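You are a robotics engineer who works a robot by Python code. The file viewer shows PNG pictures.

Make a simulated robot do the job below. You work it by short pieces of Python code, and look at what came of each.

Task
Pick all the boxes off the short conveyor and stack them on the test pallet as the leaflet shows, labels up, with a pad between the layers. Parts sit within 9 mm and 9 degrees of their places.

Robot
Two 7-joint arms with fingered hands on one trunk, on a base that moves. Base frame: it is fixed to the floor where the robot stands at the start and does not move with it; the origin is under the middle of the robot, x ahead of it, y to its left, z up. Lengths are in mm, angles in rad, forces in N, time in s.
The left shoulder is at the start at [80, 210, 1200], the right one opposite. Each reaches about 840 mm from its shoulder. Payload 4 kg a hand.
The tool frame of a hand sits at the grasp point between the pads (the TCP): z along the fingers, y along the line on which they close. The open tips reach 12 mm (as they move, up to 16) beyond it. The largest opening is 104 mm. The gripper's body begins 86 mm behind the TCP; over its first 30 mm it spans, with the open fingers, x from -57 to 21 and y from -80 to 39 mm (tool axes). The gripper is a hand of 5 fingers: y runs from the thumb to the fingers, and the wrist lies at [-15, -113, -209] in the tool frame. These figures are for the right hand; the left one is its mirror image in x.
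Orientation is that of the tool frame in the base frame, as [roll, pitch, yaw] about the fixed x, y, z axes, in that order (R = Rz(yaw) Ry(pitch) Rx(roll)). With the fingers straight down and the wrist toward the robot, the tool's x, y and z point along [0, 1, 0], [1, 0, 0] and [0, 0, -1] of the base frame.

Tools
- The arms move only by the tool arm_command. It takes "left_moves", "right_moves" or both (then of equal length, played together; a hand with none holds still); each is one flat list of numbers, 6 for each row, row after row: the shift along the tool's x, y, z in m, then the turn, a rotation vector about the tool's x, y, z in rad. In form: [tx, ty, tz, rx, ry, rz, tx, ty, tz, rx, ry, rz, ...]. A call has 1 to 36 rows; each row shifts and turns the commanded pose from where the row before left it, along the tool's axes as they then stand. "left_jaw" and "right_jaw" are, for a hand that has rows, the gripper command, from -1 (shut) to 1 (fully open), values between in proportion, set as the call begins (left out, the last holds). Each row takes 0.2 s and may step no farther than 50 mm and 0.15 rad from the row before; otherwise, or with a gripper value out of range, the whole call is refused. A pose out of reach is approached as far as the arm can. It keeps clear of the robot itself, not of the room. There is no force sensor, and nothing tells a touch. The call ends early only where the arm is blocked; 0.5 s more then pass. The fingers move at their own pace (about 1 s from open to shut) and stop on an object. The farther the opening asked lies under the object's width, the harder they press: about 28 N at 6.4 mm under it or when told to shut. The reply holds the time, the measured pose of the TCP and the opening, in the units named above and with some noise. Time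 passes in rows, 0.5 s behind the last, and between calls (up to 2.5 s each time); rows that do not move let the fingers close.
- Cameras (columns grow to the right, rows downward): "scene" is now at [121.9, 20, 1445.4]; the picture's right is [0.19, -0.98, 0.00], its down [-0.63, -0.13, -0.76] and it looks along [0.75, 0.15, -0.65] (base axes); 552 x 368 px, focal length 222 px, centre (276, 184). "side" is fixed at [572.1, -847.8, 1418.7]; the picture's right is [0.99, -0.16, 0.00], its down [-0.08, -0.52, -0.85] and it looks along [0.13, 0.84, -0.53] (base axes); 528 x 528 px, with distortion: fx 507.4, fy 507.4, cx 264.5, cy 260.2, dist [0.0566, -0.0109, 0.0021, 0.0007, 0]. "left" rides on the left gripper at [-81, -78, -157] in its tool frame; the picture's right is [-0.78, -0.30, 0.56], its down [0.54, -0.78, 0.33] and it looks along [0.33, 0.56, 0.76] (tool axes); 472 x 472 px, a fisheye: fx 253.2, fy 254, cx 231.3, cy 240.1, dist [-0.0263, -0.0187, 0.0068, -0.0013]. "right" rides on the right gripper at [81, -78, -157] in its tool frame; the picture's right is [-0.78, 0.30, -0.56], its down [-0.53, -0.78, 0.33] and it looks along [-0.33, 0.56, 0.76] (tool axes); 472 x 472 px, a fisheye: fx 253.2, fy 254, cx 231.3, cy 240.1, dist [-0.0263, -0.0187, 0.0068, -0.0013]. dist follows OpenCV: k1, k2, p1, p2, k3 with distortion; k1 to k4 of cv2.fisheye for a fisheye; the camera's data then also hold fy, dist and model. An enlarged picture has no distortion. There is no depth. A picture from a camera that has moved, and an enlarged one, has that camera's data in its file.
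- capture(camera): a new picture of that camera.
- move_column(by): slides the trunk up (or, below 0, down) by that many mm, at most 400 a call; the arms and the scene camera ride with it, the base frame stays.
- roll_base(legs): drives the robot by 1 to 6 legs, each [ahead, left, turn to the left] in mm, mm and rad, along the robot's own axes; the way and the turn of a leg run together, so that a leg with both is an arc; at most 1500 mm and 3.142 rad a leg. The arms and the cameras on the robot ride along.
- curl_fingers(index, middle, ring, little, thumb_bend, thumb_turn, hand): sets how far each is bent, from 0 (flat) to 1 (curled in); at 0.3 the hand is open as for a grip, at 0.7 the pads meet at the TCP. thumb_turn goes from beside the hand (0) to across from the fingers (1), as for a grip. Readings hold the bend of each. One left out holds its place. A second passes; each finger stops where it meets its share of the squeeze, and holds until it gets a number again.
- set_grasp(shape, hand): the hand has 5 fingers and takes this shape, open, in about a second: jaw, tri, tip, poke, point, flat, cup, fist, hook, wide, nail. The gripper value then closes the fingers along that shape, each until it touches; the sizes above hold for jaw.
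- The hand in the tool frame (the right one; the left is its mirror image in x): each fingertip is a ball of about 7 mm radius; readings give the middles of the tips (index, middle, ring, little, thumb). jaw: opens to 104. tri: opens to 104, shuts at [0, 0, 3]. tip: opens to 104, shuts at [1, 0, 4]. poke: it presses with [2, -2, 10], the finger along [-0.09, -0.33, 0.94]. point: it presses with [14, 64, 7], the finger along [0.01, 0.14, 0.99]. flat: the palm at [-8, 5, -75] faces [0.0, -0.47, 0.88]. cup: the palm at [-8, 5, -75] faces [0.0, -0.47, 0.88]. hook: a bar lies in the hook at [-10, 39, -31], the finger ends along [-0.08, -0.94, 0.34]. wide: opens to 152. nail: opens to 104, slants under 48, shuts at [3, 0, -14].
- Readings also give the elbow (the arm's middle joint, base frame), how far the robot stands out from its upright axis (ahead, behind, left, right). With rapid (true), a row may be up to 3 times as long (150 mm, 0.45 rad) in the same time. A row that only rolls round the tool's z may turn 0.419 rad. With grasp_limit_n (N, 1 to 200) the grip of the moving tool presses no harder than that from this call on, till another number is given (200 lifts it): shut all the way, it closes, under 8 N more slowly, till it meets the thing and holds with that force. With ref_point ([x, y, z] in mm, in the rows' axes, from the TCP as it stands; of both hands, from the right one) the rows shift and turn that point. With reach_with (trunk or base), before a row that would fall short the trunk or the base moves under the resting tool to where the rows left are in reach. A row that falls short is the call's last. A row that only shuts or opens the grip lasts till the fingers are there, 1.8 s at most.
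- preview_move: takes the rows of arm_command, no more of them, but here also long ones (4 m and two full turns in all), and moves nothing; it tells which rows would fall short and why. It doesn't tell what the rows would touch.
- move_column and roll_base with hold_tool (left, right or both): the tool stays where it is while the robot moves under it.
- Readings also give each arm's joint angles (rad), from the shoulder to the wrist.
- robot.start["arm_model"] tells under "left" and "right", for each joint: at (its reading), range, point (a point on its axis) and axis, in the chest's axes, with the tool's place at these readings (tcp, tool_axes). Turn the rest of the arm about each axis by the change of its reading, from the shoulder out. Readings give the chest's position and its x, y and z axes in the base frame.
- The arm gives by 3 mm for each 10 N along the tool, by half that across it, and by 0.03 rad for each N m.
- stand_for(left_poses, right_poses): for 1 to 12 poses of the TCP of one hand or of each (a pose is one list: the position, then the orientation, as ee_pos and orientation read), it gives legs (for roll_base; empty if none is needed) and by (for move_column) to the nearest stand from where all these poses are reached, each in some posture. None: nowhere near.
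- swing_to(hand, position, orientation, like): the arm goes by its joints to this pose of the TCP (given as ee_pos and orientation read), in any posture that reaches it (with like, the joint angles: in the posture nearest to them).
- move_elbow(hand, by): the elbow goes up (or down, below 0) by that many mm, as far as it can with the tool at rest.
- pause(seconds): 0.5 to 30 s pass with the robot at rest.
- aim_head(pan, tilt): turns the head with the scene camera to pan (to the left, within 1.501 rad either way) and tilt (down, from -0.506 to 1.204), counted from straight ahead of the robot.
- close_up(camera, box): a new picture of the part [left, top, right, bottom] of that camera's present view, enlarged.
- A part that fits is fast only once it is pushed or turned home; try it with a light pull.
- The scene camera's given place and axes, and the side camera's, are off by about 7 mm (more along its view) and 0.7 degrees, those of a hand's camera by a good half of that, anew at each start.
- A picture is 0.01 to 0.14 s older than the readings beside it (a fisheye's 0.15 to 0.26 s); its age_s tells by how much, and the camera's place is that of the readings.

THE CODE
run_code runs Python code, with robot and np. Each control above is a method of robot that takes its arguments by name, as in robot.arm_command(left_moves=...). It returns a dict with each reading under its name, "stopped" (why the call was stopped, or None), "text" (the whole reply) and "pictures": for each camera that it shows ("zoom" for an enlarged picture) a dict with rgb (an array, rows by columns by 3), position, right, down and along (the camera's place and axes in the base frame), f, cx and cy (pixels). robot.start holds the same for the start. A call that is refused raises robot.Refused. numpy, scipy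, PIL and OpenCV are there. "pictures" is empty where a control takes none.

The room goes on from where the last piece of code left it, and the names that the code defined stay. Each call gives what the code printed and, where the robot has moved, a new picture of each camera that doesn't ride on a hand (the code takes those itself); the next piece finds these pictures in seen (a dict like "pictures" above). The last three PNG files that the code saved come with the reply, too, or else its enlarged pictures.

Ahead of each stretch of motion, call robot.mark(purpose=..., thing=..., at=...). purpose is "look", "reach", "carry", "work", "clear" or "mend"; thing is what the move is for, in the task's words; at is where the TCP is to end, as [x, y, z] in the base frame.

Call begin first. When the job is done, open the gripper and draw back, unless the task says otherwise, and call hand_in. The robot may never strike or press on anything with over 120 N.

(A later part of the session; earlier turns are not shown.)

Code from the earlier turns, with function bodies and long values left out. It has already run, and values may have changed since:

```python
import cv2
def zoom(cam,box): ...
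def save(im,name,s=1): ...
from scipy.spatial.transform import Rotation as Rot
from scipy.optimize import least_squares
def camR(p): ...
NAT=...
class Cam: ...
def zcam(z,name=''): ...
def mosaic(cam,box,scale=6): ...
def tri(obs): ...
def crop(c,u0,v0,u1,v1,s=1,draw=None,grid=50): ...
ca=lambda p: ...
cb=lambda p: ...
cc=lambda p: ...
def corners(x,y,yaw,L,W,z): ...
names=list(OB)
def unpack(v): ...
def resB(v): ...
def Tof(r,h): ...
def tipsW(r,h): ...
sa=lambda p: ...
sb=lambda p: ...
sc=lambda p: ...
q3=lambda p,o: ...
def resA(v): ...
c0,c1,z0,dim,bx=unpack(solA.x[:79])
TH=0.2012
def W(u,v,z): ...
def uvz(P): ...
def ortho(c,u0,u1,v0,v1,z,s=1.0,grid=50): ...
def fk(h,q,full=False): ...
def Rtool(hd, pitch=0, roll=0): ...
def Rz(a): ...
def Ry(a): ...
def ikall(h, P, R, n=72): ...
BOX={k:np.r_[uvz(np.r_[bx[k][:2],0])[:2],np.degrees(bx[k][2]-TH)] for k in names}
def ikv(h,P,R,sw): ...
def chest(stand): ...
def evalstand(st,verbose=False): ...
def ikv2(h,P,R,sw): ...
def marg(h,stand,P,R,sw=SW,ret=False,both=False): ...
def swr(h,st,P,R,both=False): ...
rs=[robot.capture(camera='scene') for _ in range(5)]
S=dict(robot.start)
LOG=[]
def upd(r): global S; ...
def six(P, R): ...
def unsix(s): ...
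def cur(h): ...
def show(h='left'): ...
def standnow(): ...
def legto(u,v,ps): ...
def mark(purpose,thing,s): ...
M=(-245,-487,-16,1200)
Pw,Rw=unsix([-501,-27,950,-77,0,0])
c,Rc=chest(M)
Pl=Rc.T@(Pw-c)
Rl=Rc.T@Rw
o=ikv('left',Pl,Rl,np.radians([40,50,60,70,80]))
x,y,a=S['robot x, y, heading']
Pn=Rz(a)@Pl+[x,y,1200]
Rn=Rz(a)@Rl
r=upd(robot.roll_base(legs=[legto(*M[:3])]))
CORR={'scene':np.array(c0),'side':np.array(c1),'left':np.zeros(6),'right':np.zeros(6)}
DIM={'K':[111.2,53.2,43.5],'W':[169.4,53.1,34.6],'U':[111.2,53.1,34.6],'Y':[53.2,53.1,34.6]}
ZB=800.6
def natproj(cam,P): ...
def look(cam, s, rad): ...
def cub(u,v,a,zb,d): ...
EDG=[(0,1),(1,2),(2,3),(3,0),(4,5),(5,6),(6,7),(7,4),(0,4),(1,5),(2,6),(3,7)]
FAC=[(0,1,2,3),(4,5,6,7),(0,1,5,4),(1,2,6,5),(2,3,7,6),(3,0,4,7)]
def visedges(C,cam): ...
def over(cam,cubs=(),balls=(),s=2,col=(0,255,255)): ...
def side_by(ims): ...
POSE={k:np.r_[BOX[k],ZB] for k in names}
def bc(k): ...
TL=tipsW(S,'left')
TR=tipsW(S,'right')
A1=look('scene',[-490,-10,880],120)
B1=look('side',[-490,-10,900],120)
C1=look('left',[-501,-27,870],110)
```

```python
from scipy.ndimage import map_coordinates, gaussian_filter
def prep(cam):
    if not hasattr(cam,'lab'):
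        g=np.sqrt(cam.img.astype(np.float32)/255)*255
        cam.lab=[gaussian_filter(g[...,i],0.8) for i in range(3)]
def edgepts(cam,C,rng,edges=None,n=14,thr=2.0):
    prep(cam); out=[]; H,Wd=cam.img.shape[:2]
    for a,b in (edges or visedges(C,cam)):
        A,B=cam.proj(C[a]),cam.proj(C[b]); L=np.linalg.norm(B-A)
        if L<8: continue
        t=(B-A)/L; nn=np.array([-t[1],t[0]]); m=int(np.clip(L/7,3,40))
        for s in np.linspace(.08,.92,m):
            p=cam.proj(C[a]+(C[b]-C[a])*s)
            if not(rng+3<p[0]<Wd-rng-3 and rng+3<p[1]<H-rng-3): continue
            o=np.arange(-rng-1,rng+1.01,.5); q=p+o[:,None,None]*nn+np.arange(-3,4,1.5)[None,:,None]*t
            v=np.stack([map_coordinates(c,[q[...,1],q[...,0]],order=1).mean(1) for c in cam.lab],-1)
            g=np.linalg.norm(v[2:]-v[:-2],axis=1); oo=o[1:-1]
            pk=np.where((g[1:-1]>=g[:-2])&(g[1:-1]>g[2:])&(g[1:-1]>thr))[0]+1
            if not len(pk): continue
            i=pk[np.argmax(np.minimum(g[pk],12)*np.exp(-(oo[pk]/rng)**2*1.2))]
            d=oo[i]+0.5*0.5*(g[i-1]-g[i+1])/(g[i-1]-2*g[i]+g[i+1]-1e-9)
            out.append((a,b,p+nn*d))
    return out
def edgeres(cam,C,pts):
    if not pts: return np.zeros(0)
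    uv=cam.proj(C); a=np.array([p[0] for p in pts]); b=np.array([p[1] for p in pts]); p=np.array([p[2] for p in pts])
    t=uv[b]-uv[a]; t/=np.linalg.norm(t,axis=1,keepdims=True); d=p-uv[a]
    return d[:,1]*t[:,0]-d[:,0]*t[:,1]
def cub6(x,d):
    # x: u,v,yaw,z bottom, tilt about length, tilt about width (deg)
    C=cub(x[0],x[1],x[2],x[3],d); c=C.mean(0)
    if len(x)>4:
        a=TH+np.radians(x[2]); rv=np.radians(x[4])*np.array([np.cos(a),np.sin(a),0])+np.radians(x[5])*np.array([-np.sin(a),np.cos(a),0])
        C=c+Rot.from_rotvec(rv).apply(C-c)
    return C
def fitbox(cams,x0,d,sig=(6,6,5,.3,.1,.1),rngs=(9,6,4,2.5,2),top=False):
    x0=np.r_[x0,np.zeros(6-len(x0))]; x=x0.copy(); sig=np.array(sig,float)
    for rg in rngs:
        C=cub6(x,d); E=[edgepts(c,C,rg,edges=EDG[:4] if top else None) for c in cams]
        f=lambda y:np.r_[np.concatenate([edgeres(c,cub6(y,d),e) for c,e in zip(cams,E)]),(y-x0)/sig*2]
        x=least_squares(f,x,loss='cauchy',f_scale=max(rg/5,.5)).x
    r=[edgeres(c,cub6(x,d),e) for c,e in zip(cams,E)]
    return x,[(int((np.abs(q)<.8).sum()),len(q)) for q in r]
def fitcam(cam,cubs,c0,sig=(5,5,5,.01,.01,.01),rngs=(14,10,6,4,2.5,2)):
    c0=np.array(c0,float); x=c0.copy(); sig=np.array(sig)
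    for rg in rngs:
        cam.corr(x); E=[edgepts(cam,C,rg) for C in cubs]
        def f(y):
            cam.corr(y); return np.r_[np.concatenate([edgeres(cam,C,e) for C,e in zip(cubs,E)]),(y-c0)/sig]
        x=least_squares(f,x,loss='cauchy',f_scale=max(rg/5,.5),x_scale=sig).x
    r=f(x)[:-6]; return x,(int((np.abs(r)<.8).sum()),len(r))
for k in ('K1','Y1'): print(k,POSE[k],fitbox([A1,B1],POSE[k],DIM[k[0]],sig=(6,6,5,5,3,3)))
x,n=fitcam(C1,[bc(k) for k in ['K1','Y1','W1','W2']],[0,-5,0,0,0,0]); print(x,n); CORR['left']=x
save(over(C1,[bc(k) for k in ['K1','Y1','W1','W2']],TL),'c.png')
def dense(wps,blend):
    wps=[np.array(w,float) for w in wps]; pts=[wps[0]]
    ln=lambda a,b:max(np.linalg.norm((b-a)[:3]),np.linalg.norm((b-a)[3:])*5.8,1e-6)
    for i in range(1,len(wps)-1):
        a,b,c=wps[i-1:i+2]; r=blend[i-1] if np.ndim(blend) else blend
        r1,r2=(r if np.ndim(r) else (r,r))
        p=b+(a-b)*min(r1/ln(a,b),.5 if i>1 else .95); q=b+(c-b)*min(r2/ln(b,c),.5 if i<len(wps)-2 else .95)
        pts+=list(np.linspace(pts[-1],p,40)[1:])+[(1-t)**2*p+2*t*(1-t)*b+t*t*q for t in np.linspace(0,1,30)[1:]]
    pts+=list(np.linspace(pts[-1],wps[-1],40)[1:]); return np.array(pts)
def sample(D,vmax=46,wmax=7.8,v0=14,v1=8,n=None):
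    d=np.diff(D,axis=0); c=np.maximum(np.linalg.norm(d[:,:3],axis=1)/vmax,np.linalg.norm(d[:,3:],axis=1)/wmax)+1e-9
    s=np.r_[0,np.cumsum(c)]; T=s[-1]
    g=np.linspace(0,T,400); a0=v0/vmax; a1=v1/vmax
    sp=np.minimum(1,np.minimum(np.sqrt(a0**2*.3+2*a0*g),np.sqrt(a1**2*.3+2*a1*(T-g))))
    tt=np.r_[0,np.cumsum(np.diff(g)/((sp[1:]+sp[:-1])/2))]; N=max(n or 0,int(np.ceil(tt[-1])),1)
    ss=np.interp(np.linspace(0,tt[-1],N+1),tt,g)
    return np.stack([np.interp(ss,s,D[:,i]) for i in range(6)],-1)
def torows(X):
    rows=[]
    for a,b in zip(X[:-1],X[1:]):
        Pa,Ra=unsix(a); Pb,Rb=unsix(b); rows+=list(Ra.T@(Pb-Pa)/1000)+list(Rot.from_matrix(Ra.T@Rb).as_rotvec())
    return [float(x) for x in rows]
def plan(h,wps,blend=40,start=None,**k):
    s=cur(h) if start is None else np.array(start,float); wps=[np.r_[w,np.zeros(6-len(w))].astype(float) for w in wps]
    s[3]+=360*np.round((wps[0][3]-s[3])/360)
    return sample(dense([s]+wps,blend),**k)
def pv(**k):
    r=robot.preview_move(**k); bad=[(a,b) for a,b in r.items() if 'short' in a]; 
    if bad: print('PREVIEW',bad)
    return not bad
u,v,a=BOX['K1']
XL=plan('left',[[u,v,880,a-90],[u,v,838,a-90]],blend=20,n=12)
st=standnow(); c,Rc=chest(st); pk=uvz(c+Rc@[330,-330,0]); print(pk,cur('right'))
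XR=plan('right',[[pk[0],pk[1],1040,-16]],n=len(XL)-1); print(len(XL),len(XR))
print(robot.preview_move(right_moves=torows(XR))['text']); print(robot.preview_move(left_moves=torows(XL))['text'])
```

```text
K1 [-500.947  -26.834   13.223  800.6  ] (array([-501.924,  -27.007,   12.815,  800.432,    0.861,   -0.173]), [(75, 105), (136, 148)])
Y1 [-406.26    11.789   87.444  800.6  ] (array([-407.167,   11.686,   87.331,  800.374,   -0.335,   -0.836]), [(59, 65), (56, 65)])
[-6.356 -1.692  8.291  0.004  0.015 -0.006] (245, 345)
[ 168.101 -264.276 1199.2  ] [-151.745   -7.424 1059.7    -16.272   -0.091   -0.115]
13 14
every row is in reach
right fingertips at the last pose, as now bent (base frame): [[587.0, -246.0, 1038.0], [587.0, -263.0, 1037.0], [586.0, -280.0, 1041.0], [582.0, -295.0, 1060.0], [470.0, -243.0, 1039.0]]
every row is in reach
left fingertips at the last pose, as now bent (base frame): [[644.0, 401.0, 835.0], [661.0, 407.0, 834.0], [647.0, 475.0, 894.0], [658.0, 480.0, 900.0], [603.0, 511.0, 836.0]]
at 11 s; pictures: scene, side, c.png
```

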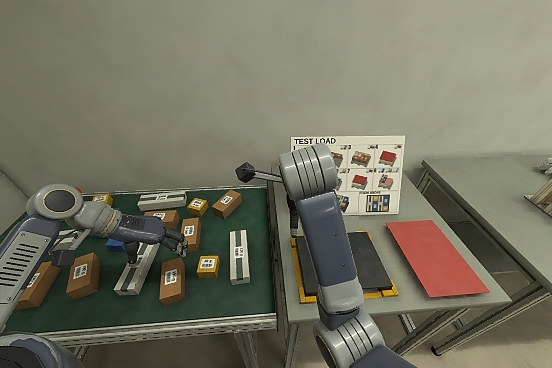

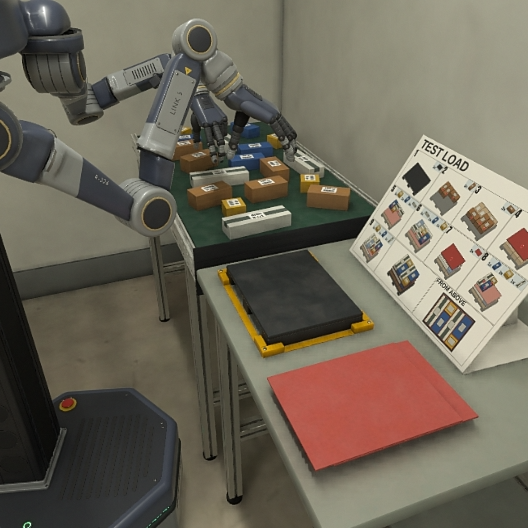

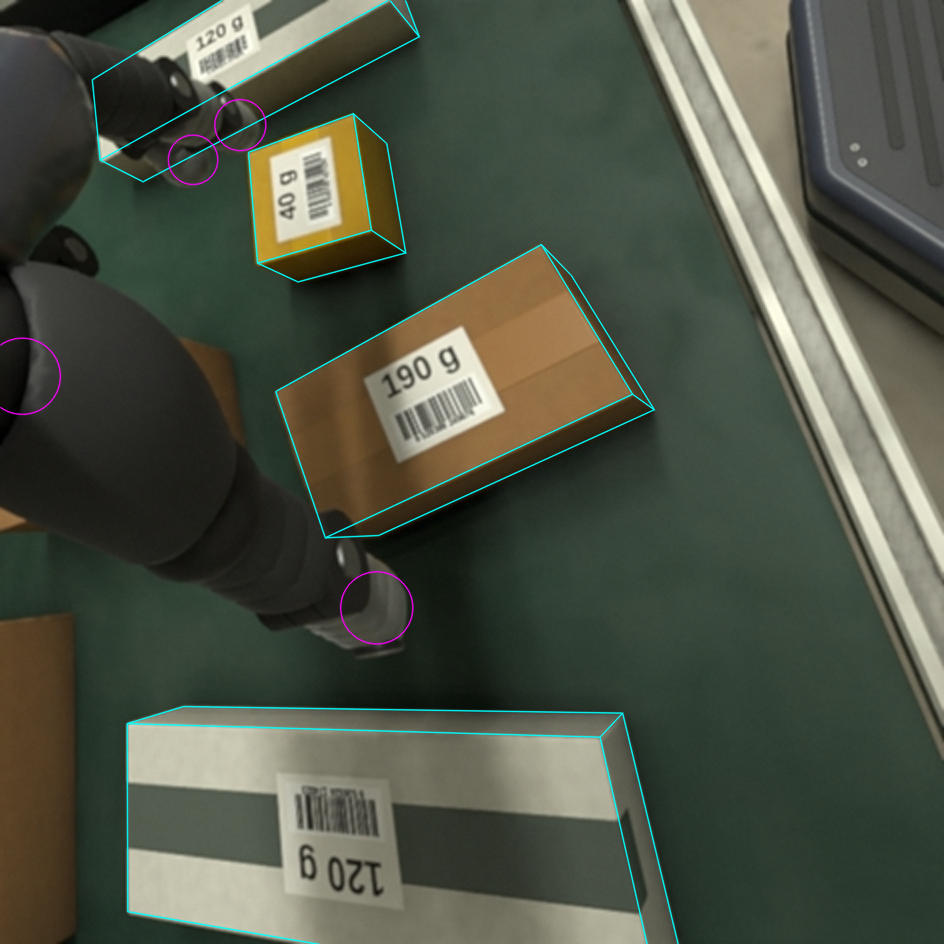

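```python
def jaw(w): return float(np.clip(w/104*2-1,-1,1))
def go(h,X,w=None,force=None,check=True,**k):
    rows=torows(X) if not isinstance(X,list) else X
    if check and not pv(**{h+'_moves':rows}): raise Exception('preview short')
    a={h+'_moves':rows}; a.update(k)
    if w is not None: a[h+'_jaw']=jaw(w)
    if force: a['grasp_limit_n']=force
    r=upd(robot.arm_command(**a)); show(h)
    if r.get('stopped'): raise Exception('stopped')
    return r
def grip(h,w,force=None):
    r=go(h,[0.]*6,w,force,check=False); print(S[h+'_fingertips'],S[h+'_bend']); return r
XL=plan('left',[[u,v,880,a-90],[u,v,838,a-90]],blend=20,n=13)
mark('reach','brown box',XL[-1])
r=upd(robot.arm_command(left_moves=torows(XL),right_moves=torows(XR),left_jaw=jaw(76))); show(); show('right'); print(S['left_fingertips'],S['left_bend'],standnow())
r=grip('left',0,16)
TL=tipsW(S,'left')
A1=look('scene',[u,v,860],80); B1=look('side',[u,v,860],80); C1=look('left',[u,v,830],70)
x,n=fitbox([A1,B1,C1],POSE['K1'],DIM['K'],sig=(6,6,5,3,3,3)); print(x,n)
save(over(A1,[cub6(x,DIM['K'])],TL,2.5),'a.png'); save(side_by([over(B1,[cub6(x,DIM['K'])],TL,1.5),over(C1,[cub6(x,DIM['K'])],TL,1.5)]),'b.png')
```

```text
left t=14.7 [-499.8  -26.2  838.5  -76.9    0.2   -0.2] w 74.1 q [1.677, 0.895, -1.442, 1.552, 1.508, -1.459, -1.269] elbow [-653. -332. 1013.]
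right t=14.7 [ 170.7 -264.6 1040.2  -16.     0.1    0.1] w 103.7 q [-0.353, 1.578, 1.302, 2.32, -1.119, -1.974, -1.792] elbow [ -59. -176. 1198.]
[[-8.6, 44.7, 4.5], [9.3, 44.1, 3.7], [24.5, -7.5, -54.7], [35.5, -7.9, -61.7], [-0.6, -45.8, 3.4]] [0.41, 0.41, 0.95, 0.96, 0.42, 0.99] [-241.435 -488.199  -16.341 1200.   ]
left t=16.2 [-500.3  -26.4  838.4  -76.9    0.2   -0.2] w 49.0 q [1.677, 0.895, -1.442, 1.552, 1.508, -1.459, -1.269] elbow [-653. -332. 1013.]
[[-8.9, 31.0, 3.9], [9.3, 30.3, 4.2], [25.3, -6.8, -58.4], [36.3, -8.2, -64.1], [0.2, -32.9, 2.7]] [0.52, 0.52, 0.97, 0.97, 0.51, 1.0]
[-502.751  -27.05    13.161  800.289    0.636   -0.404] [(72, 113), (117, 148), (52, 128)]
at 16 s; pictures: scene, side, a.png, b.png
```

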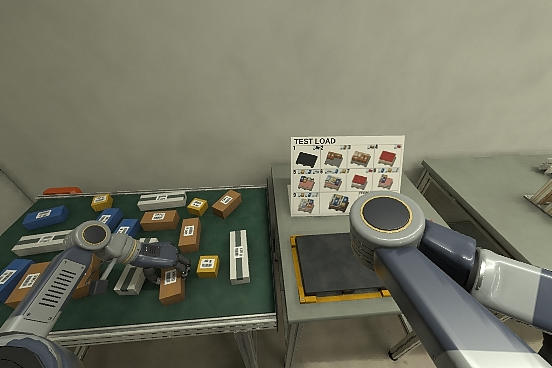

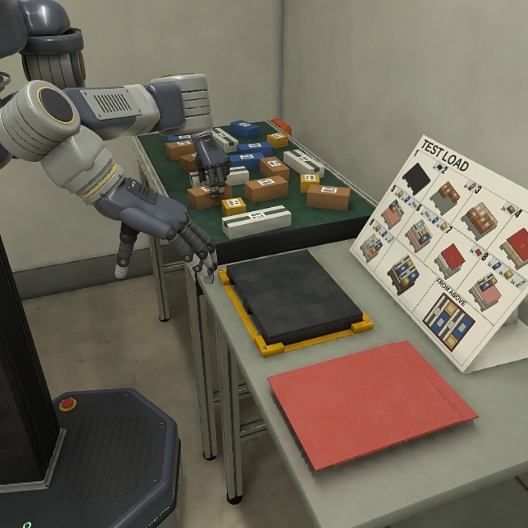

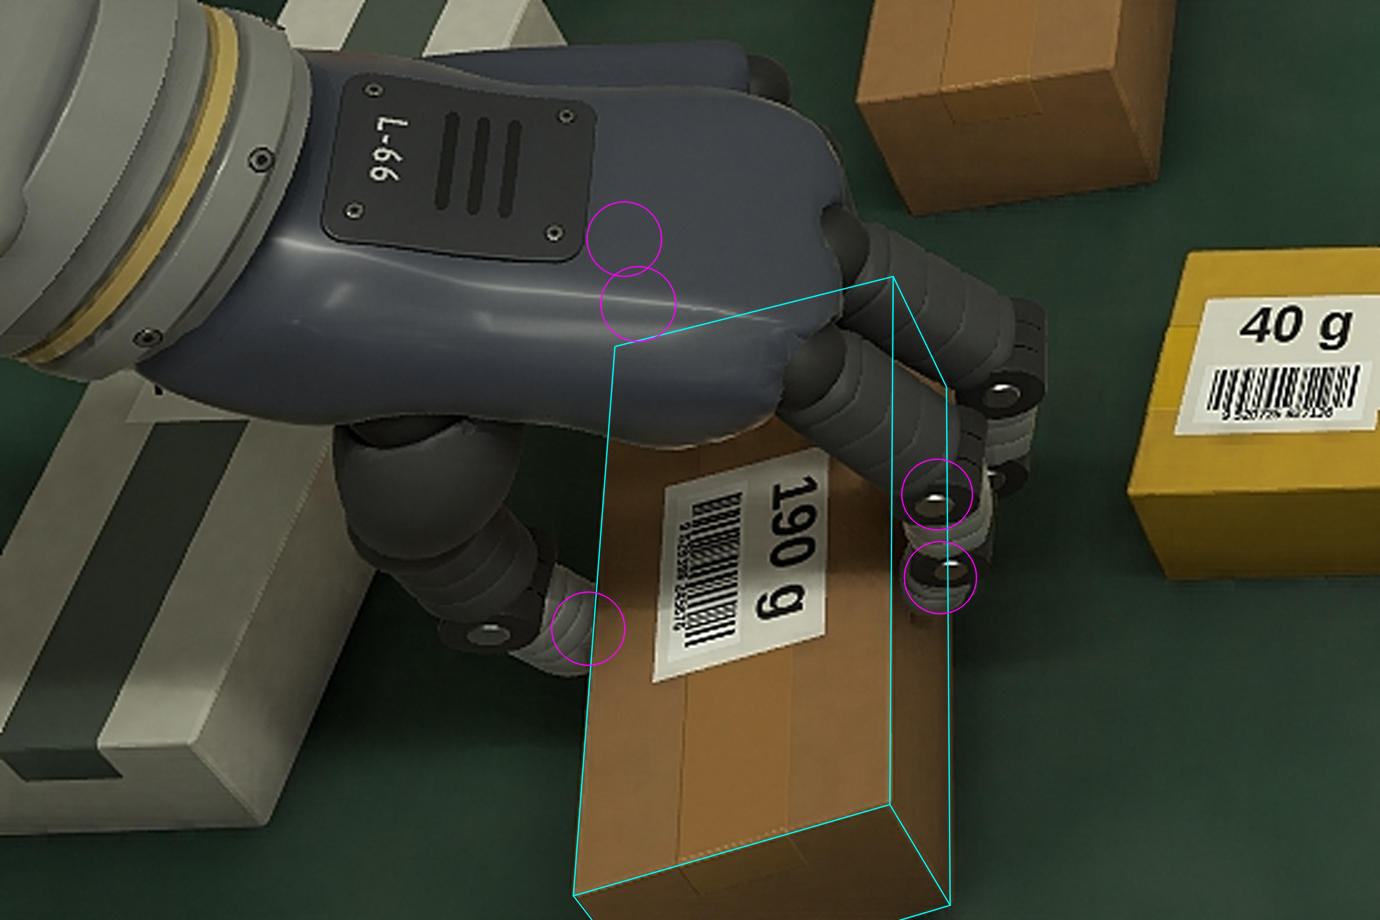

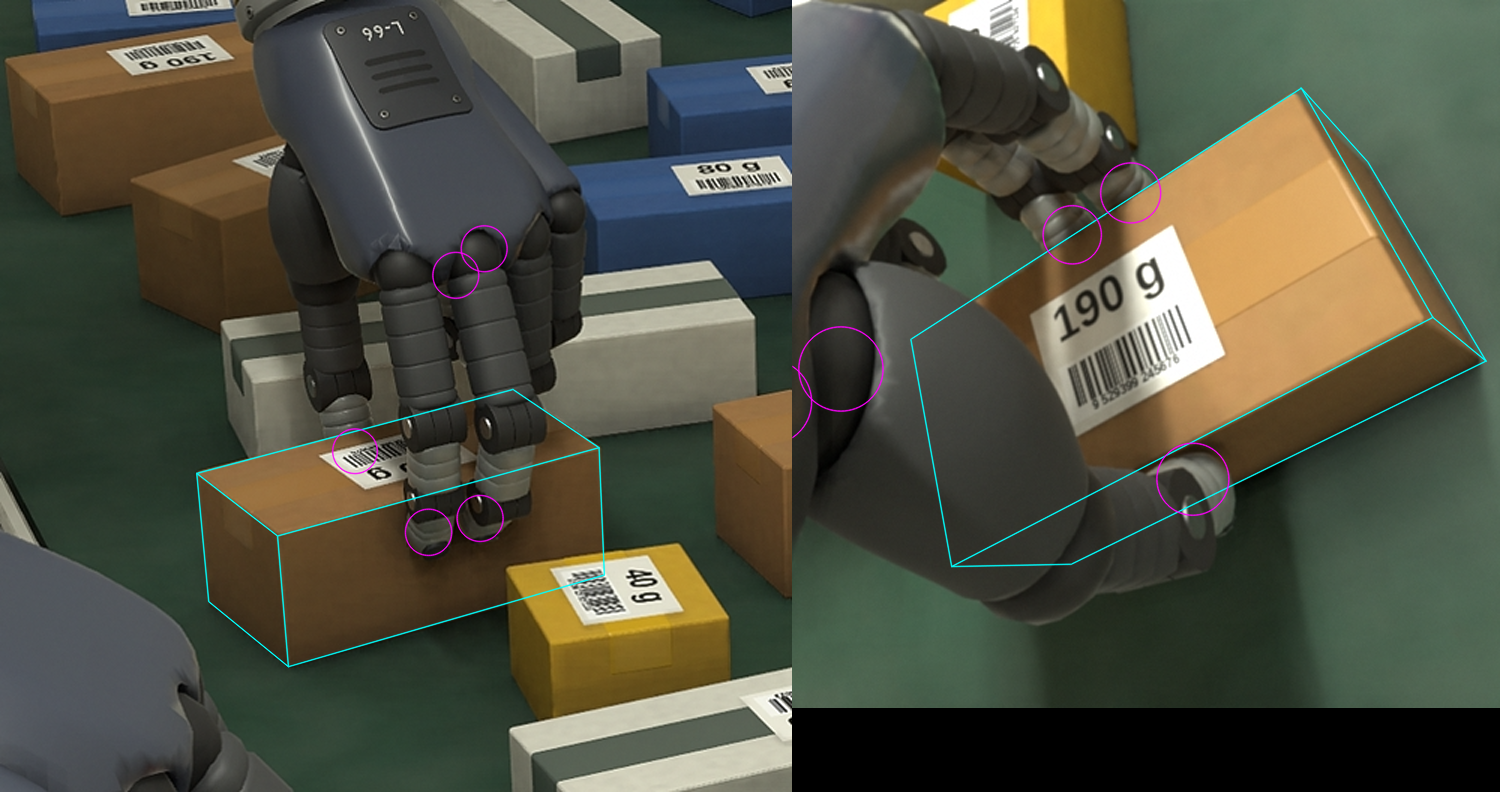

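```python
def totool(P,h='left'):
    p,R=Tof(S,h); return (np.asarray(P)-p)@R
un=lambda p,s:(np.array(p,float)+.5)/s-.5
for nm,a,b,c in [('thumbIP',(489,633),(313,383),(1190-792,515)),('idxDIP',(952,570),(411,503),(1111-792,133)),('idxPIP',(935,505),(409,428),(1047-792,75))]:
    P,e=tri([(A1,un(a,2.5)),(B1,un(b,1.5)),(C1,un(c,1.5))]); print(nm,totool(P).round(1),np.round(e,1))
def boxT(x,d):
    C=cub6(x,d); c=C.mean(0); e0=C[0]-C[3]; e1=C[0]-C[1]; e2=C[0]-C[4]
    return c,np.c_[e0/np.linalg.norm(e0),e1/np.linalg.norm(e1),e2/np.linalg.norm(e2)]
def boxx(c,R,d,near):
    a=np.degrees(np.arctan2(R[1,0],R[0,0])-TH); a+=360*np.round((near-a)/360); rv=Rot.from_matrix(Rz(TH+np.radians(a)).T@R).as_rotvec()
    p=uvz(c); return np.r_[p[0],p[1],a,p[2]-d[2]/2,np.degrees(rv[:2])]
HELD={}
def hold(k,x,h='left'):
    c,R=boxT(x,DIM[k[0]]); p,Rt=Tof(S,h); HELD.update(k=k,c=Rt.T@(c-p),R=Rt.T@R,h=h)
def heldnow(near=0):
    p,Rt=Tof(S,HELD['h']); return boxx(p+Rt@HELD['c'],Rt@HELD['R'],DIM[HELD['k'][0]],near)
def toolfor(u,v,a,zb,hd):
    # tool pose that puts the held box level at u,v with yaw a (mod 180), heading nearest hd
    best=None
    for aa in (a,a+180):
        c,R=boxT([u,v,aa,zb],DIM[HELD['k'][0]]); Rt=R@HELD['R'].T; s=six(c-Rt@HELD['c'],Rt); s[3]+=360*np.round((hd-s[3])/360)
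        if best is None or abs(s[3]-hd)<abs(best[3]-hd): best=s
    return best
x[3]=ZB; x[4:]=0; hold('K1',x); print(HELD)
ZP=831.5
T=toolfor(-87.5,29.3,0,ZP+25,-90); print(T)
s=cur('left')
X=plan('left',[[s[0],s[1],925,s[3]],[T[0],T[1],925,*T[3:]],T],blend=[(25,50),(40,25)],v1=10); print(len(X))
mark('carry','brown box',toolfor(-87.5,29.3,0,ZP,-90))
go('left',X)
Pw,Rw=unsix([270,-235,935,-20,55,0]); c,Rc=chest(standnow()); print(ikv2('right',Rc.T@(Pw-c),Rc.T@Rw,np.radians([0,20,40,60,80])))
Pw2,Rw2=unsix([301,-120,826,-20,55,0]); print(ikv2('right',Rc.T@(Pw2-c),Rc.T@Rw2,np.radians([0,20,40,60,80])))
Pw2,Rw2=unsix([125,0,880,70,55,0]); print(ikv2('right',Rc.T@(Pw2-c)+[0,100,50],Rc.T@Rw2,np.radians([0,20,40,60,80])))
```

```text
thumbIP [ -7.6 -42.9 -18.1] [0.7 0.2 0.5]
idxDIP [-16.6  37.1 -10.4] [0.3 0.7 1. ]
idxPIP [-17.8  40.1 -35.2] [0.3 0.1 0.3]
{'k': 'K1', 'c': array([-0.048, -2.642, 16.041]), 'R': array([[ 1.   , -0.002, -0.004],
       [-0.002, -1.   ,  0.004],
       [-0.004, -0.004, -1.   ]]), 'h': 'left'}
[-84.915  29.407 894.3   -90.108   0.206  -0.229]
16
left t=19.6 [-84.3  31.4 893.  -89.8  -0.3   0.1] w 46.5 q [0.375, 1.131, -1.29, 1.237, 1.389, -1.11, -0.574] elbow [-468.  -91. 1067.]
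[[  -1.905    0.19    -3.142    1.874    1.559   -1.17    -1.462   52.989 -139.932 -290.827    0.   ]
 [  -2.968    0.321   -2.313    1.874    1.784   -0.891   -1.494  -25.273 -178.969 -280.435    0.349]
 [   2.905    0.547   -2.146    1.874    2.1     -0.628   -1.642  -86.739 -234.497 -250.51     0.698]
 [   2.656    0.784   -2.156    1.874    2.659   -0.431   -2.045 -123.993 -299.819 -204.662    1.047]
 [   2.446    1.013   -2.233    1.874   -2.777   -0.413   -2.741 -132.544 -367.055 -148.422    1.396]
 [  -1.905    0.19    -3.142    1.874   -1.583    1.17     1.68    52.989 -139.932 -290.827    0.   ]
 [  -2.968    0.321   -2.313    1.874   -1.358    0.891    1.647  -25.273 -178.969 -280.435    0.349]
 [   2.905    0.547   -2.146    1.874   -1.042    0.628    1.5    -86.739 -234.497 -250.51     0.698]
 [   2.656    0.784   -2.156    1.874   -0.483    0.431    1.096 -123.993 -299.819 -204.662    1.047]
 [   2.446    1.013   -2.233    1.874    0.364    0.413    0.401 -132.544 -367.055 -148.422    1.396]]
[[   0.82     0.01     0.       1.342    1.843   -0.791   -1.917   66.34  -199.502 -300.18     0.   ]
 [   2.21     0.218   -1.664    1.342    2.235   -0.597   -2.069   22.251 -253.595 -292.51     0.349]
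 [   2.093    0.431   -1.826    1.342    2.81    -0.47    -2.417   -3.593 -315.02  -270.425    0.698]
 [   1.954    0.636   -1.981    1.342   -2.77    -0.474   -2.896   -8.074 -376.37  -236.588    1.047]
 [   1.802    0.827   -2.141    1.342   -2.207   -0.607    3.052    9.349 -430.243 -195.082    1.396]
 [   0.82     0.01     0.       1.342   -1.299    0.791    1.225   66.34  -199.502 -300.18     0.   ]
 [   2.21     0.218   -1.664    1.342   -0.906    0.597    1.072   22.251 -253.595 -292.51     0.349]
 [   2.093    0.431   -1.826    1.342   -0.331    0.47     0.725   -3.593 -315.02  -270.425    0.698]
 [   1.954    0.636   -1.981    1.342    0.372    0.474    0.245   -8.074 -376.37  -236.588    1.047]
 [   1.802    0.827   -2.141    1.342    0.934    0.607   -0.089    9.349 -430.243 -195.082    1.396]]
[[   0.275    0.856   -0.       0.547    1.569   -1.783   -1.735  283.524 -269.967 -211.659    0.   ]
 [   0.395    0.876   -0.414    0.547    1.903   -1.69    -1.751  276.7   -303.669 -206.192    0.349]
 [   0.493    0.93    -0.811    0.547    2.235   -1.608   -1.796  275.667 -334.708 -190.448    0.698]
 [   0.555    1.009   -1.183    0.547    2.571   -1.545   -1.865  280.549 -359.339 -166.328    1.047]
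 [   0.578    1.1     -1.53     0.547    2.912   -1.508   -1.951  290.759 -374.591 -136.74     1.396]
 [   0.275    0.856   -0.       0.547   -1.573    1.783    1.406  283.524 -269.967 -211.659    0.   ]
 [   0.395    0.876   -0.414    0.547   -1.239    1.69     1.391  276.7   -303.669 -206.192    0.349]
 [   0.493    0.93    -0.811    0.547   -0.906    1.608    1.346  275.667 -334.708 -190.448    0.698]
 [   0.555    1.009   -1.183    0.547   -0.57     1.545    1.277  280.549 -359.339 -166.328    1.047]
 [   0.578    1.1     -1.53     0.547   -0.23     1.508    1.19   290.759 -374.591 -136.74     1.396]]
at 20 s; pictures: scene, side
```

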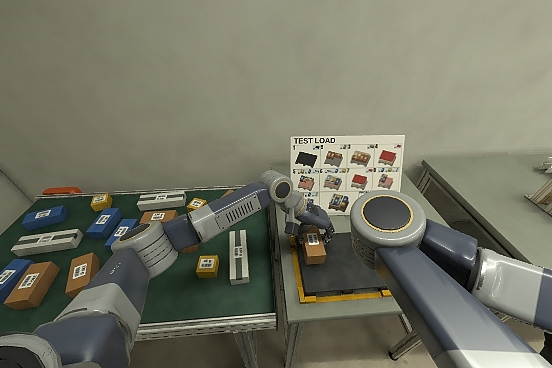

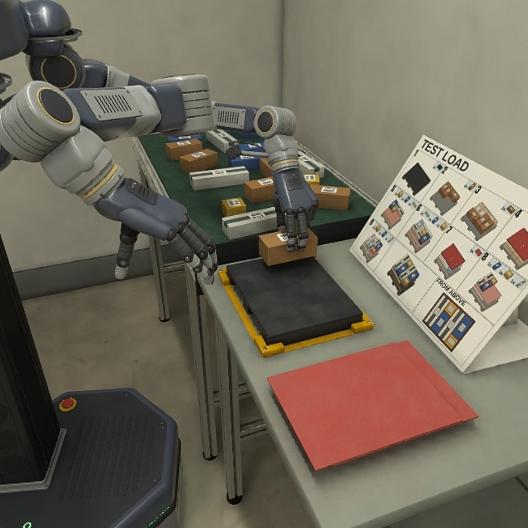

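```python
print(S['left_fingertips'],S['left_bend'])
def measure(near=0,rad=85,cams=('scene','side','left'),sig=(6,6,5,6,4,4),others=(),pic=True,rngs=(12,9,6,4,2.5,2)):
    global CS
    x0=heldnow(near); d=DIM[HELD['k'][0]]; ctr=[x0[0],x0[1],x0[3]+d[2]/2]
    CS=[look(c,ctr,rad*(0.85 if c in('left','right') else 1)) for c in cams]
    x,n=fitbox(CS,x0,d,sig=sig,rngs=rngs); print('pred',x0.round(1),'fit',x.round(1),n)
    if pic:
        T=tipsW(S,HELD['h']); save(side_by([over(c,[cub6(x,d)]+[bc(k) for k in others],T,1.3 if c.name!='scene' else 1.5) for c in CS]),'a.png',0.85)
    return x
x=measure()
for pose in ([330,-200,1000,-16,40,0],[300,-200,960,-16,55,0],[330,-230,1000,-30,30,0]):
    Pw,Rw=unsix(pose); print(ikv2('right',Rc.T@(Pw-c),Rc.T@Rw,np.radians([-20,-10,0,10,20])))
```

```text
[[-9.3, 30.1, 3.7], [8.5, 30.2, 4.7], [25.2, -4.5, -65.4], [37.3, -4.9, -71.1], [0.2, -32.9, 2.7]] [0.52, 0.52, 1.0, 1.0, 0.52, 1.0]
pred [-87.1  31.4   0.3 855.2   0.5  -0.3] fit [-85.9  30.6   0.2 853.7   0.6  -0.4] [(98, 122), (123, 181), (69, 98)]
[[   0.355    0.417    0.914    1.869    0.921   -1.566   -1.025  187.09  -235.526 -279.188   -0.349]
 [   0.645    0.323    0.539    1.869    1.02    -1.451   -0.946  147.316 -251.339 -289.91    -0.175]
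 [   1.1      0.285   -0.       1.869    1.112   -1.328   -0.877  107.533 -270.082 -293.52     0.   ]
 [   1.555    0.323   -0.539    1.869    1.198   -1.199   -0.817   68.952 -291.186 -289.91     0.175]
 [   1.846    0.417   -0.914    1.869    1.28    -1.067   -0.767   32.742 -314.009 -279.188    0.349]
 [   0.355    0.417    0.914    1.869   -2.22     1.566    2.116  187.09  -235.526 -279.188   -0.349]
 [   0.645    0.323    0.539    1.869   -2.121    1.451    2.196  147.316 -251.339 -289.91    -0.175]
 [   1.1      0.285   -0.       1.869   -2.03     1.328    2.265  107.533 -270.082 -293.52     0.   ]
 [   1.555    0.323   -0.539    1.869   -1.944    1.199    2.324   68.952 -291.186 -289.91     0.175]
 [   1.846    0.417   -0.914    1.869   -1.862    1.067    2.375   32.742 -314.009 -279.188    0.349]]
[[  -0.319    0.273    1.667    1.798    1.296   -1.407   -1.381  150.34  -167.131 -288.364   -0.349]
 [  -0.361    0.137    1.6      1.798    1.397   -1.274   -1.35   109.738 -178.642 -297.119   -0.175]
 [   1.13     0.003    0.       1.798    1.5     -1.139   -1.332   69.912 -194.856 -300.068    0.   ]
 [   2.621    0.137   -1.6      1.798    1.607   -1.002   -1.329   32.073 -215.281 -297.119    0.175]
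 [   2.579    0.273   -1.667    1.798    1.726   -0.866   -1.345   -2.63  -239.295 -288.364    0.349]
 [  -0.319    0.273    1.667    1.798   -1.846    1.407    1.761  150.34  -167.131 -288.364   -0.349]
 [  -0.361    0.137    1.6      1.798   -1.744    1.274    1.792  109.738 -178.642 -297.119   -0.175]
 [   1.13     0.003    0.       1.798   -1.642    1.139    1.81    69.912 -194.856 -300.068    0.   ]
 [   2.621    0.137   -1.6      1.798   -1.534    1.002    1.813   32.073 -215.281 -297.119    0.175]
 [   2.579    0.273   -1.667    1.798   -1.416    0.866    1.796   -2.63  -239.295 -288.364    0.349]]
[[   0.244    0.415    0.955    2.059    0.594   -1.567   -0.807  189.111 -222.808 -279.173   -0.349]
 [   0.548    0.31     0.579    2.059    0.678   -1.478   -0.686  148.281 -242.076 -290.785   -0.175]
 [   1.057    0.266   -0.       2.059    0.752   -1.38    -0.572  107.29  -263.93  -294.695    0.   ]
 [   1.566    0.31    -0.579    2.059    0.816   -1.274   -0.463   67.384 -287.705 -290.785    0.175]
 [   1.871    0.415   -0.955    2.059    0.869   -1.162   -0.357   29.774 -312.68  -279.173    0.349]
 [   0.244    0.415    0.955    2.059   -2.548    1.567    2.335  189.111 -222.808 -279.173   -0.349]
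 [   0.548    0.31     0.579    2.059   -2.464    1.478    2.455  148.281 -242.076 -290.785   -0.175]
 [   1.057    0.266   -0.       2.059   -2.39     1.38     2.569  107.29  -263.93  -294.695    0.   ]
 [   1.566    0.31    -0.579    2.059   -2.326    1.274    2.678   67.384 -287.705 -290.785    0.175]
 [   1.871    0.415   -0.955    2.059   -2.273    1.162    2.784   29.774 -312.68  -279.173    0.349]]
at 20 s; pictures: a.png
```

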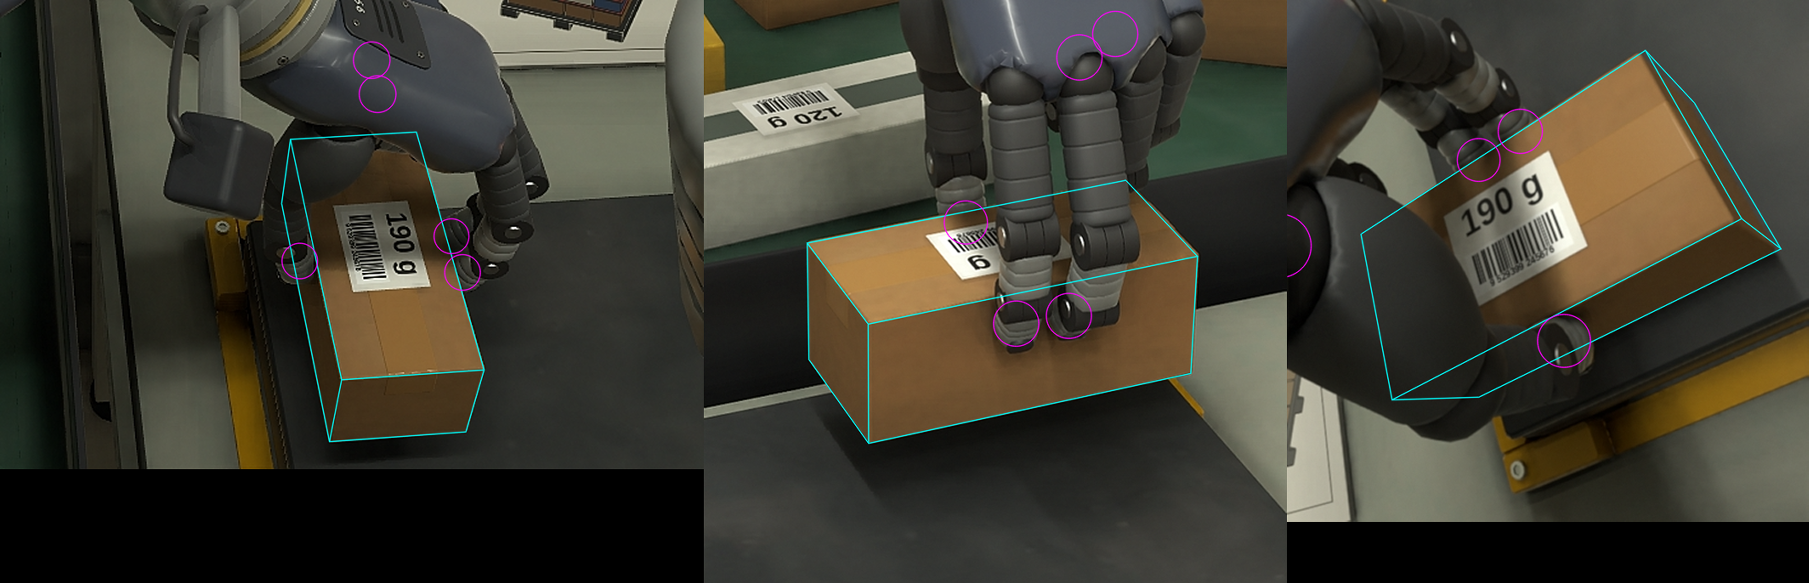

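```python
hold('K1',x)
T=toolfor(-87.5,29.3,0,ZP-0.5,-90); print(T)
X=plan('left',[T+[0,0,10,0,0,0],T],blend=6,vmax=14,v0=8,v1=3); print(len(X))
go('left',X)
CS=[look(c,[-87,29,855],85) for c in ('scene','side')]; print(fitbox(CS,[-87.5,29.3,0,ZP],DIM['K'],sig=(6,6,5,3,3,3)))
POSE['K1']=np.array([-87.5,29.3,0,ZP])
def pickpose(k,hd,depth=6.5):
    u,v,a,z=POSE[k]; h=a+90+180*np.round((hd-a-90)/180); 
    d=1.5; return np.array([u-d*np.sin(np.radians(h)),v+d*np.cos(np.radians(h)),z+DIM[k[0]][2]-depth,h,0,0])
def up(s,z): s=np.array(s,float); s[2]=z; return s
def withwait(X,n): return np.vstack([np.repeat(X[:1],n,0),X])
G=pickpose('K2',-85); s=cur('left')
mark('clear','brown box',up(s,915))
go('left',[0.]*6,w=72,check=False)
mark('reach','brown box',G)
X=plan('left',[up(s,915),up(G,900),G],blend=[(20,50),(40,25)],v1=10); print(len(X))
go('left',X)
grip('left',0)
pose=[330,-200,1000,-16,40,0]; Pw,Rw=unsix(pose)
mark('clear','pad',pose)
r=upd(robot.swing_to(hand='right',position=Pw.tolist(),orientation=Rot.from_matrix(Rw).as_euler('xyz').tolist(),like=[0.645,0.323,0.539,1.869,1.02,-1.451,-0.946])); show('right'); show()
POSE['K1']=fitbox([look(c,[-87,29,855],85) for c in ('scene','side')],POSE['K1'],DIM['K'])[0][:4]; print(POSE['K1'])
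hold('K2',np.r_[POSE['K2'],0,0]); x=measure(sig=(6,6,5,1,1,1))
```

```text
[-86.148  30.198 870.341 -90.027   0.272  -0.312]
5
left t=20.9 [-86.2  29.1 871.  -90.4   0.4  -0.4] w 46.5 q [0.38, 1.08, -1.293, 1.211, 1.388, -1.082, -0.628] elbow [-471.  -99. 1052.]
(array([-86.803,  28.77 ,  -0.475, 832.247,   0.466,  -0.006]), [(91, 120), (128, 177)])
left t=22.9 [-87.2  29.  870.1 -90.4   0.4  -0.5] w 72.6 q [0.38, 1.079, -1.293, 1.21, 1.388, -1.08, -0.632] elbow [-467.  -96. 1053.]
15
left t=26.7 [-485.7  133.1  836.9  -84.6    0.3   -0.1] w 72.7 q [0.99, 1.115, -1.162, 0.754, 1.627, -1.466, -1.564] elbow [-609. -165. 1058.]
left t=28.4 [-485.5  133.2  836.6  -84.6    0.4    0. ] w 47.3 q [0.99, 1.115, -1.162, 0.754, 1.627, -1.466, -1.564] elbow [-609. -165. 1058.]
[[-9.0, 30.2, 3.6], [8.5, 29.6, 4.3], [25.0, -6.9, -61.0], [36.5, -8.1, -64.8], [0.0, -32.6, 2.2]] [0.52, 0.52, 0.98, 0.99, 0.53, 1.0]
right t=31.0 [ 330.8 -199.7  999.4  -16.    40.     0.2] w 103.7 q [0.098, 0.887, 1.511, 1.857, 0.49, -1.901, -1.403] elbow [  47. -250. 1006.]
left t=31.0 [-485.2  133.   836.7  -84.6    0.3    0. ] w 46.8 q [0.991, 1.121, -1.183, 0.75, 1.646, -1.457, -1.567] elbow [-611. -165. 1062.]
[-86.77   28.936  -0.222 832.136]
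pred [-485.1  134.     5.3  800.6    0.    -0. ] fit [-486.2  135.9    4.9  800.6    0.3    0.4] [(61, 98), (60, 113), (127, 149)]
at 31 s; pictures: scene, side, a.png
```

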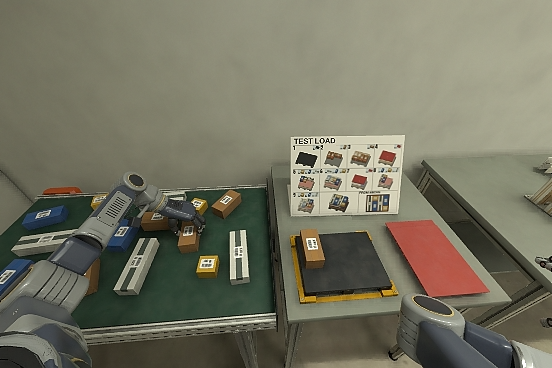

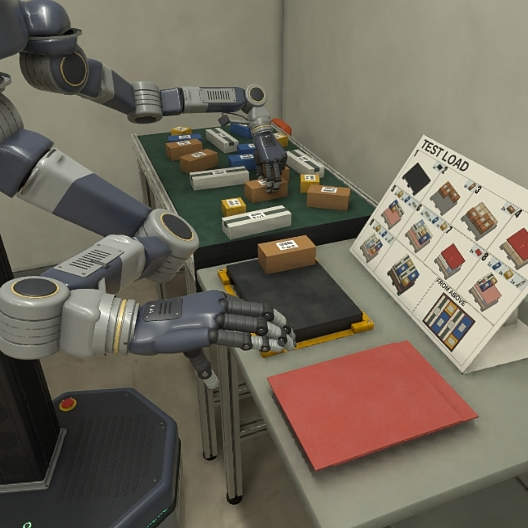

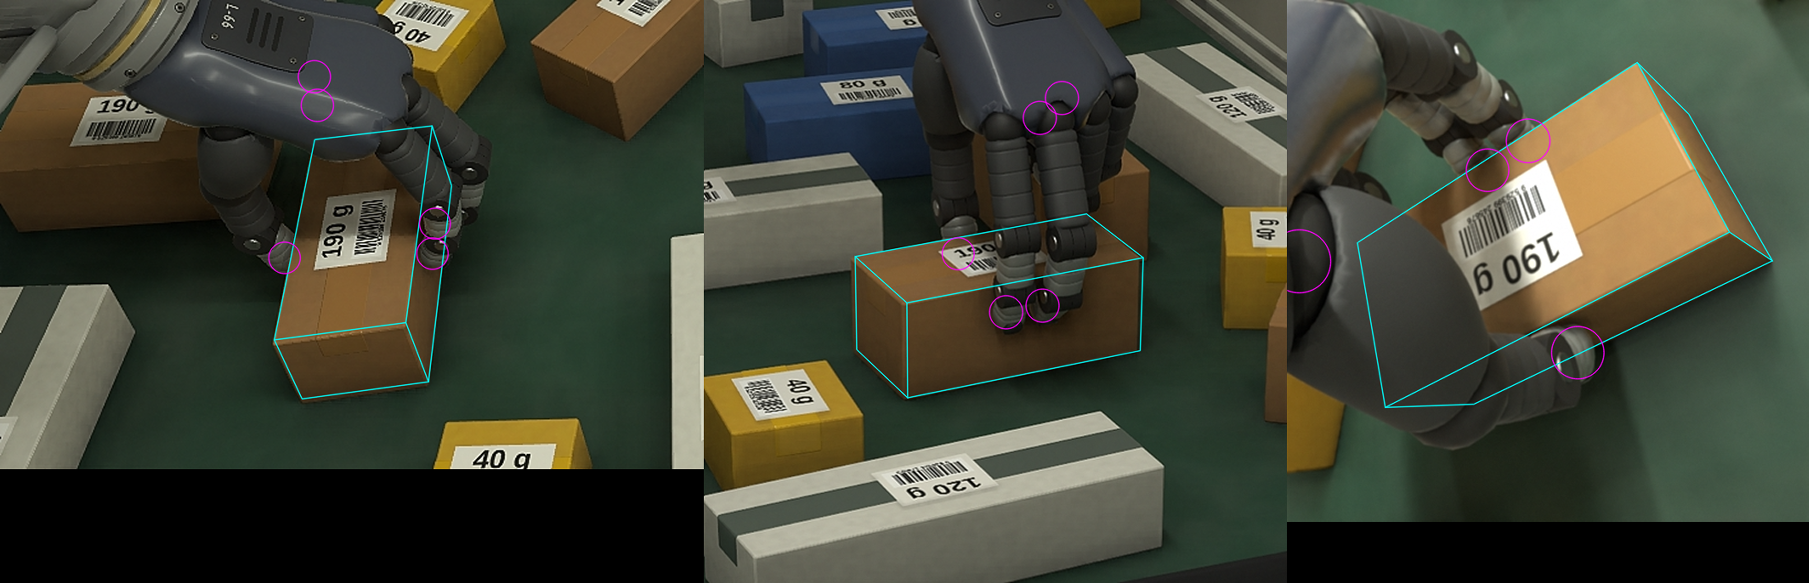

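```python
ZP=832.1
x,n=fitbox(CS[:2],np.r_[POSE['K2'],0,0],DIM['K'],sig=(6,6,5,1,1,1)); print(x,n); x[3]=ZB; x[4:]=0; hold('K2',x); print(HELD['c'])
def carry(u,v,a,zb,hd,zc,hover=20,thing='box',via=None,blend=[(25,50),(40,20)]):
    T=toolfor(u,v,a,zb+hover,hd); s=cur('left'); s[3]+=360*np.round((HELD.get('hd',s[3])-s[3])/360)
    wps=[up(s,zc)]+(via or [])+[up(T,zc),T]
    bl=[blend[0]]+[60]*len(via or [])+[blend[1]]
    X=plan('left',wps,blend=bl,v1=10); print(len(X)-1,'rows')
    mark('carry',thing,toolfor(u,v,a,zb,hd)); go('left',X)
carry(-9,29,0,ZP,-90,935,thing='brown box')
x=measure(cams=('scene','side'),others=['K1'])
```

```text
[-486.179  134.013    4.538  800.512    0.805   -0.173] [(78, 114), (132, 149)]
[ 1.052 -0.966 14.345]
17 rows
left t=35.4 [ -6.7  28.7 885.8 -89.1   0.1   0.3] w 46.7 q [0.127, 1.18, -1.276, 1.014, 1.395, -1.018, -0.538] elbow [-399.  -79. 1077.]
pred [ -7.7  29.8   0.1 849.7   0.2  -0.3] fit [ -8.3  29.   -0.5 849.1   0.6  -0.6] [(104, 124), (140, 191)]
at 35 s; pictures: scene, side, a.png
```

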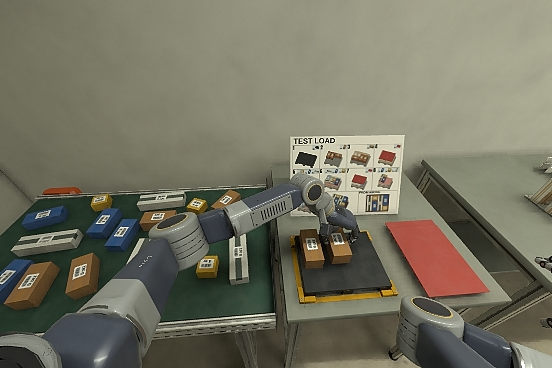

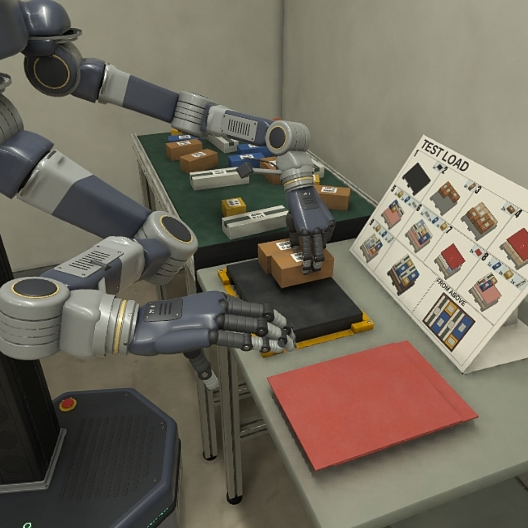

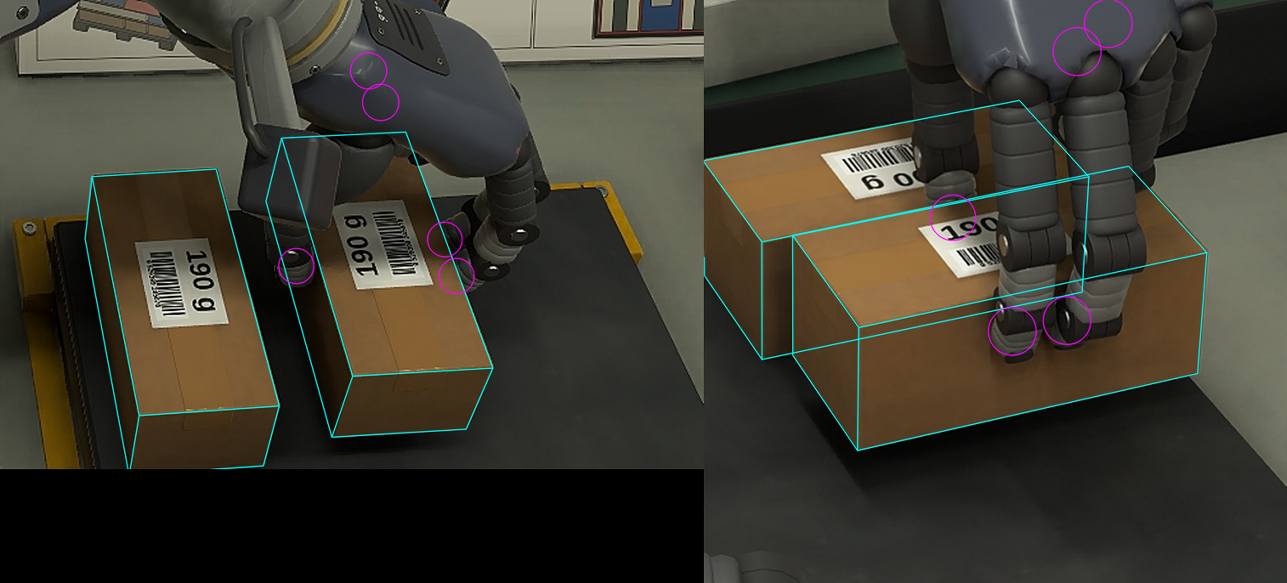

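```python
def setdown(x,u,v,a,zb,hd):
    hold(HELD['k'],x); T=toolfor(u,v,a,zb-0.3,hd); s=cur('left')
    X=plan('left',[T+[0,0,min(10,(s[2]-T[2])/2),0,0,0],T],blend=6,vmax=14,v0=8,v1=3); go('left',X); return T
x[4:]*=0.5
T=setdown(x,-9,29,0,ZP,-90)
mark('work','brown box',T+[-20,0,0,0,0,0])
grip('left',59)
HELD['hd']=-90
x=measure(cams=('scene','side','left'),others=['K1'],sig=(6,6,5,1,.5,.5))
```

```text
left t=36.9 [ -7.4  29.9 869.2 -88.3   0.5  -0.2] w 46.1 q [0.124, 1.147, -1.274, 0.99, 1.386, -0.99, -0.555] elbow [-399.  -85. 1068.]
left t=38.2 [ -7.1  29.7 869.4 -88.3   0.5  -0.2] w 58.1 q [0.122, 1.147, -1.274, 0.99, 1.386, -0.99, -0.555] elbow [-399.  -85. 1068.]
[[-8.6, 36.3, 4.5], [7.9, 35.4, 4.1], [25.1, -6.0, -57.8], [36.7, -8.4, -65.1], [-0.7, -38.1, 2.9]] [0.48, 0.48, 0.97, 0.99, 0.47, 0.99]
pred [ -8.6  29.9   0.3 832.7  -0.1   0.2] fit [ -8.5  29.4   1.5 832.1   0.3  -0.2] [(105, 125), (136, 199), (69, 96)]
at 38 s; pictures: scene, side, a.png
```

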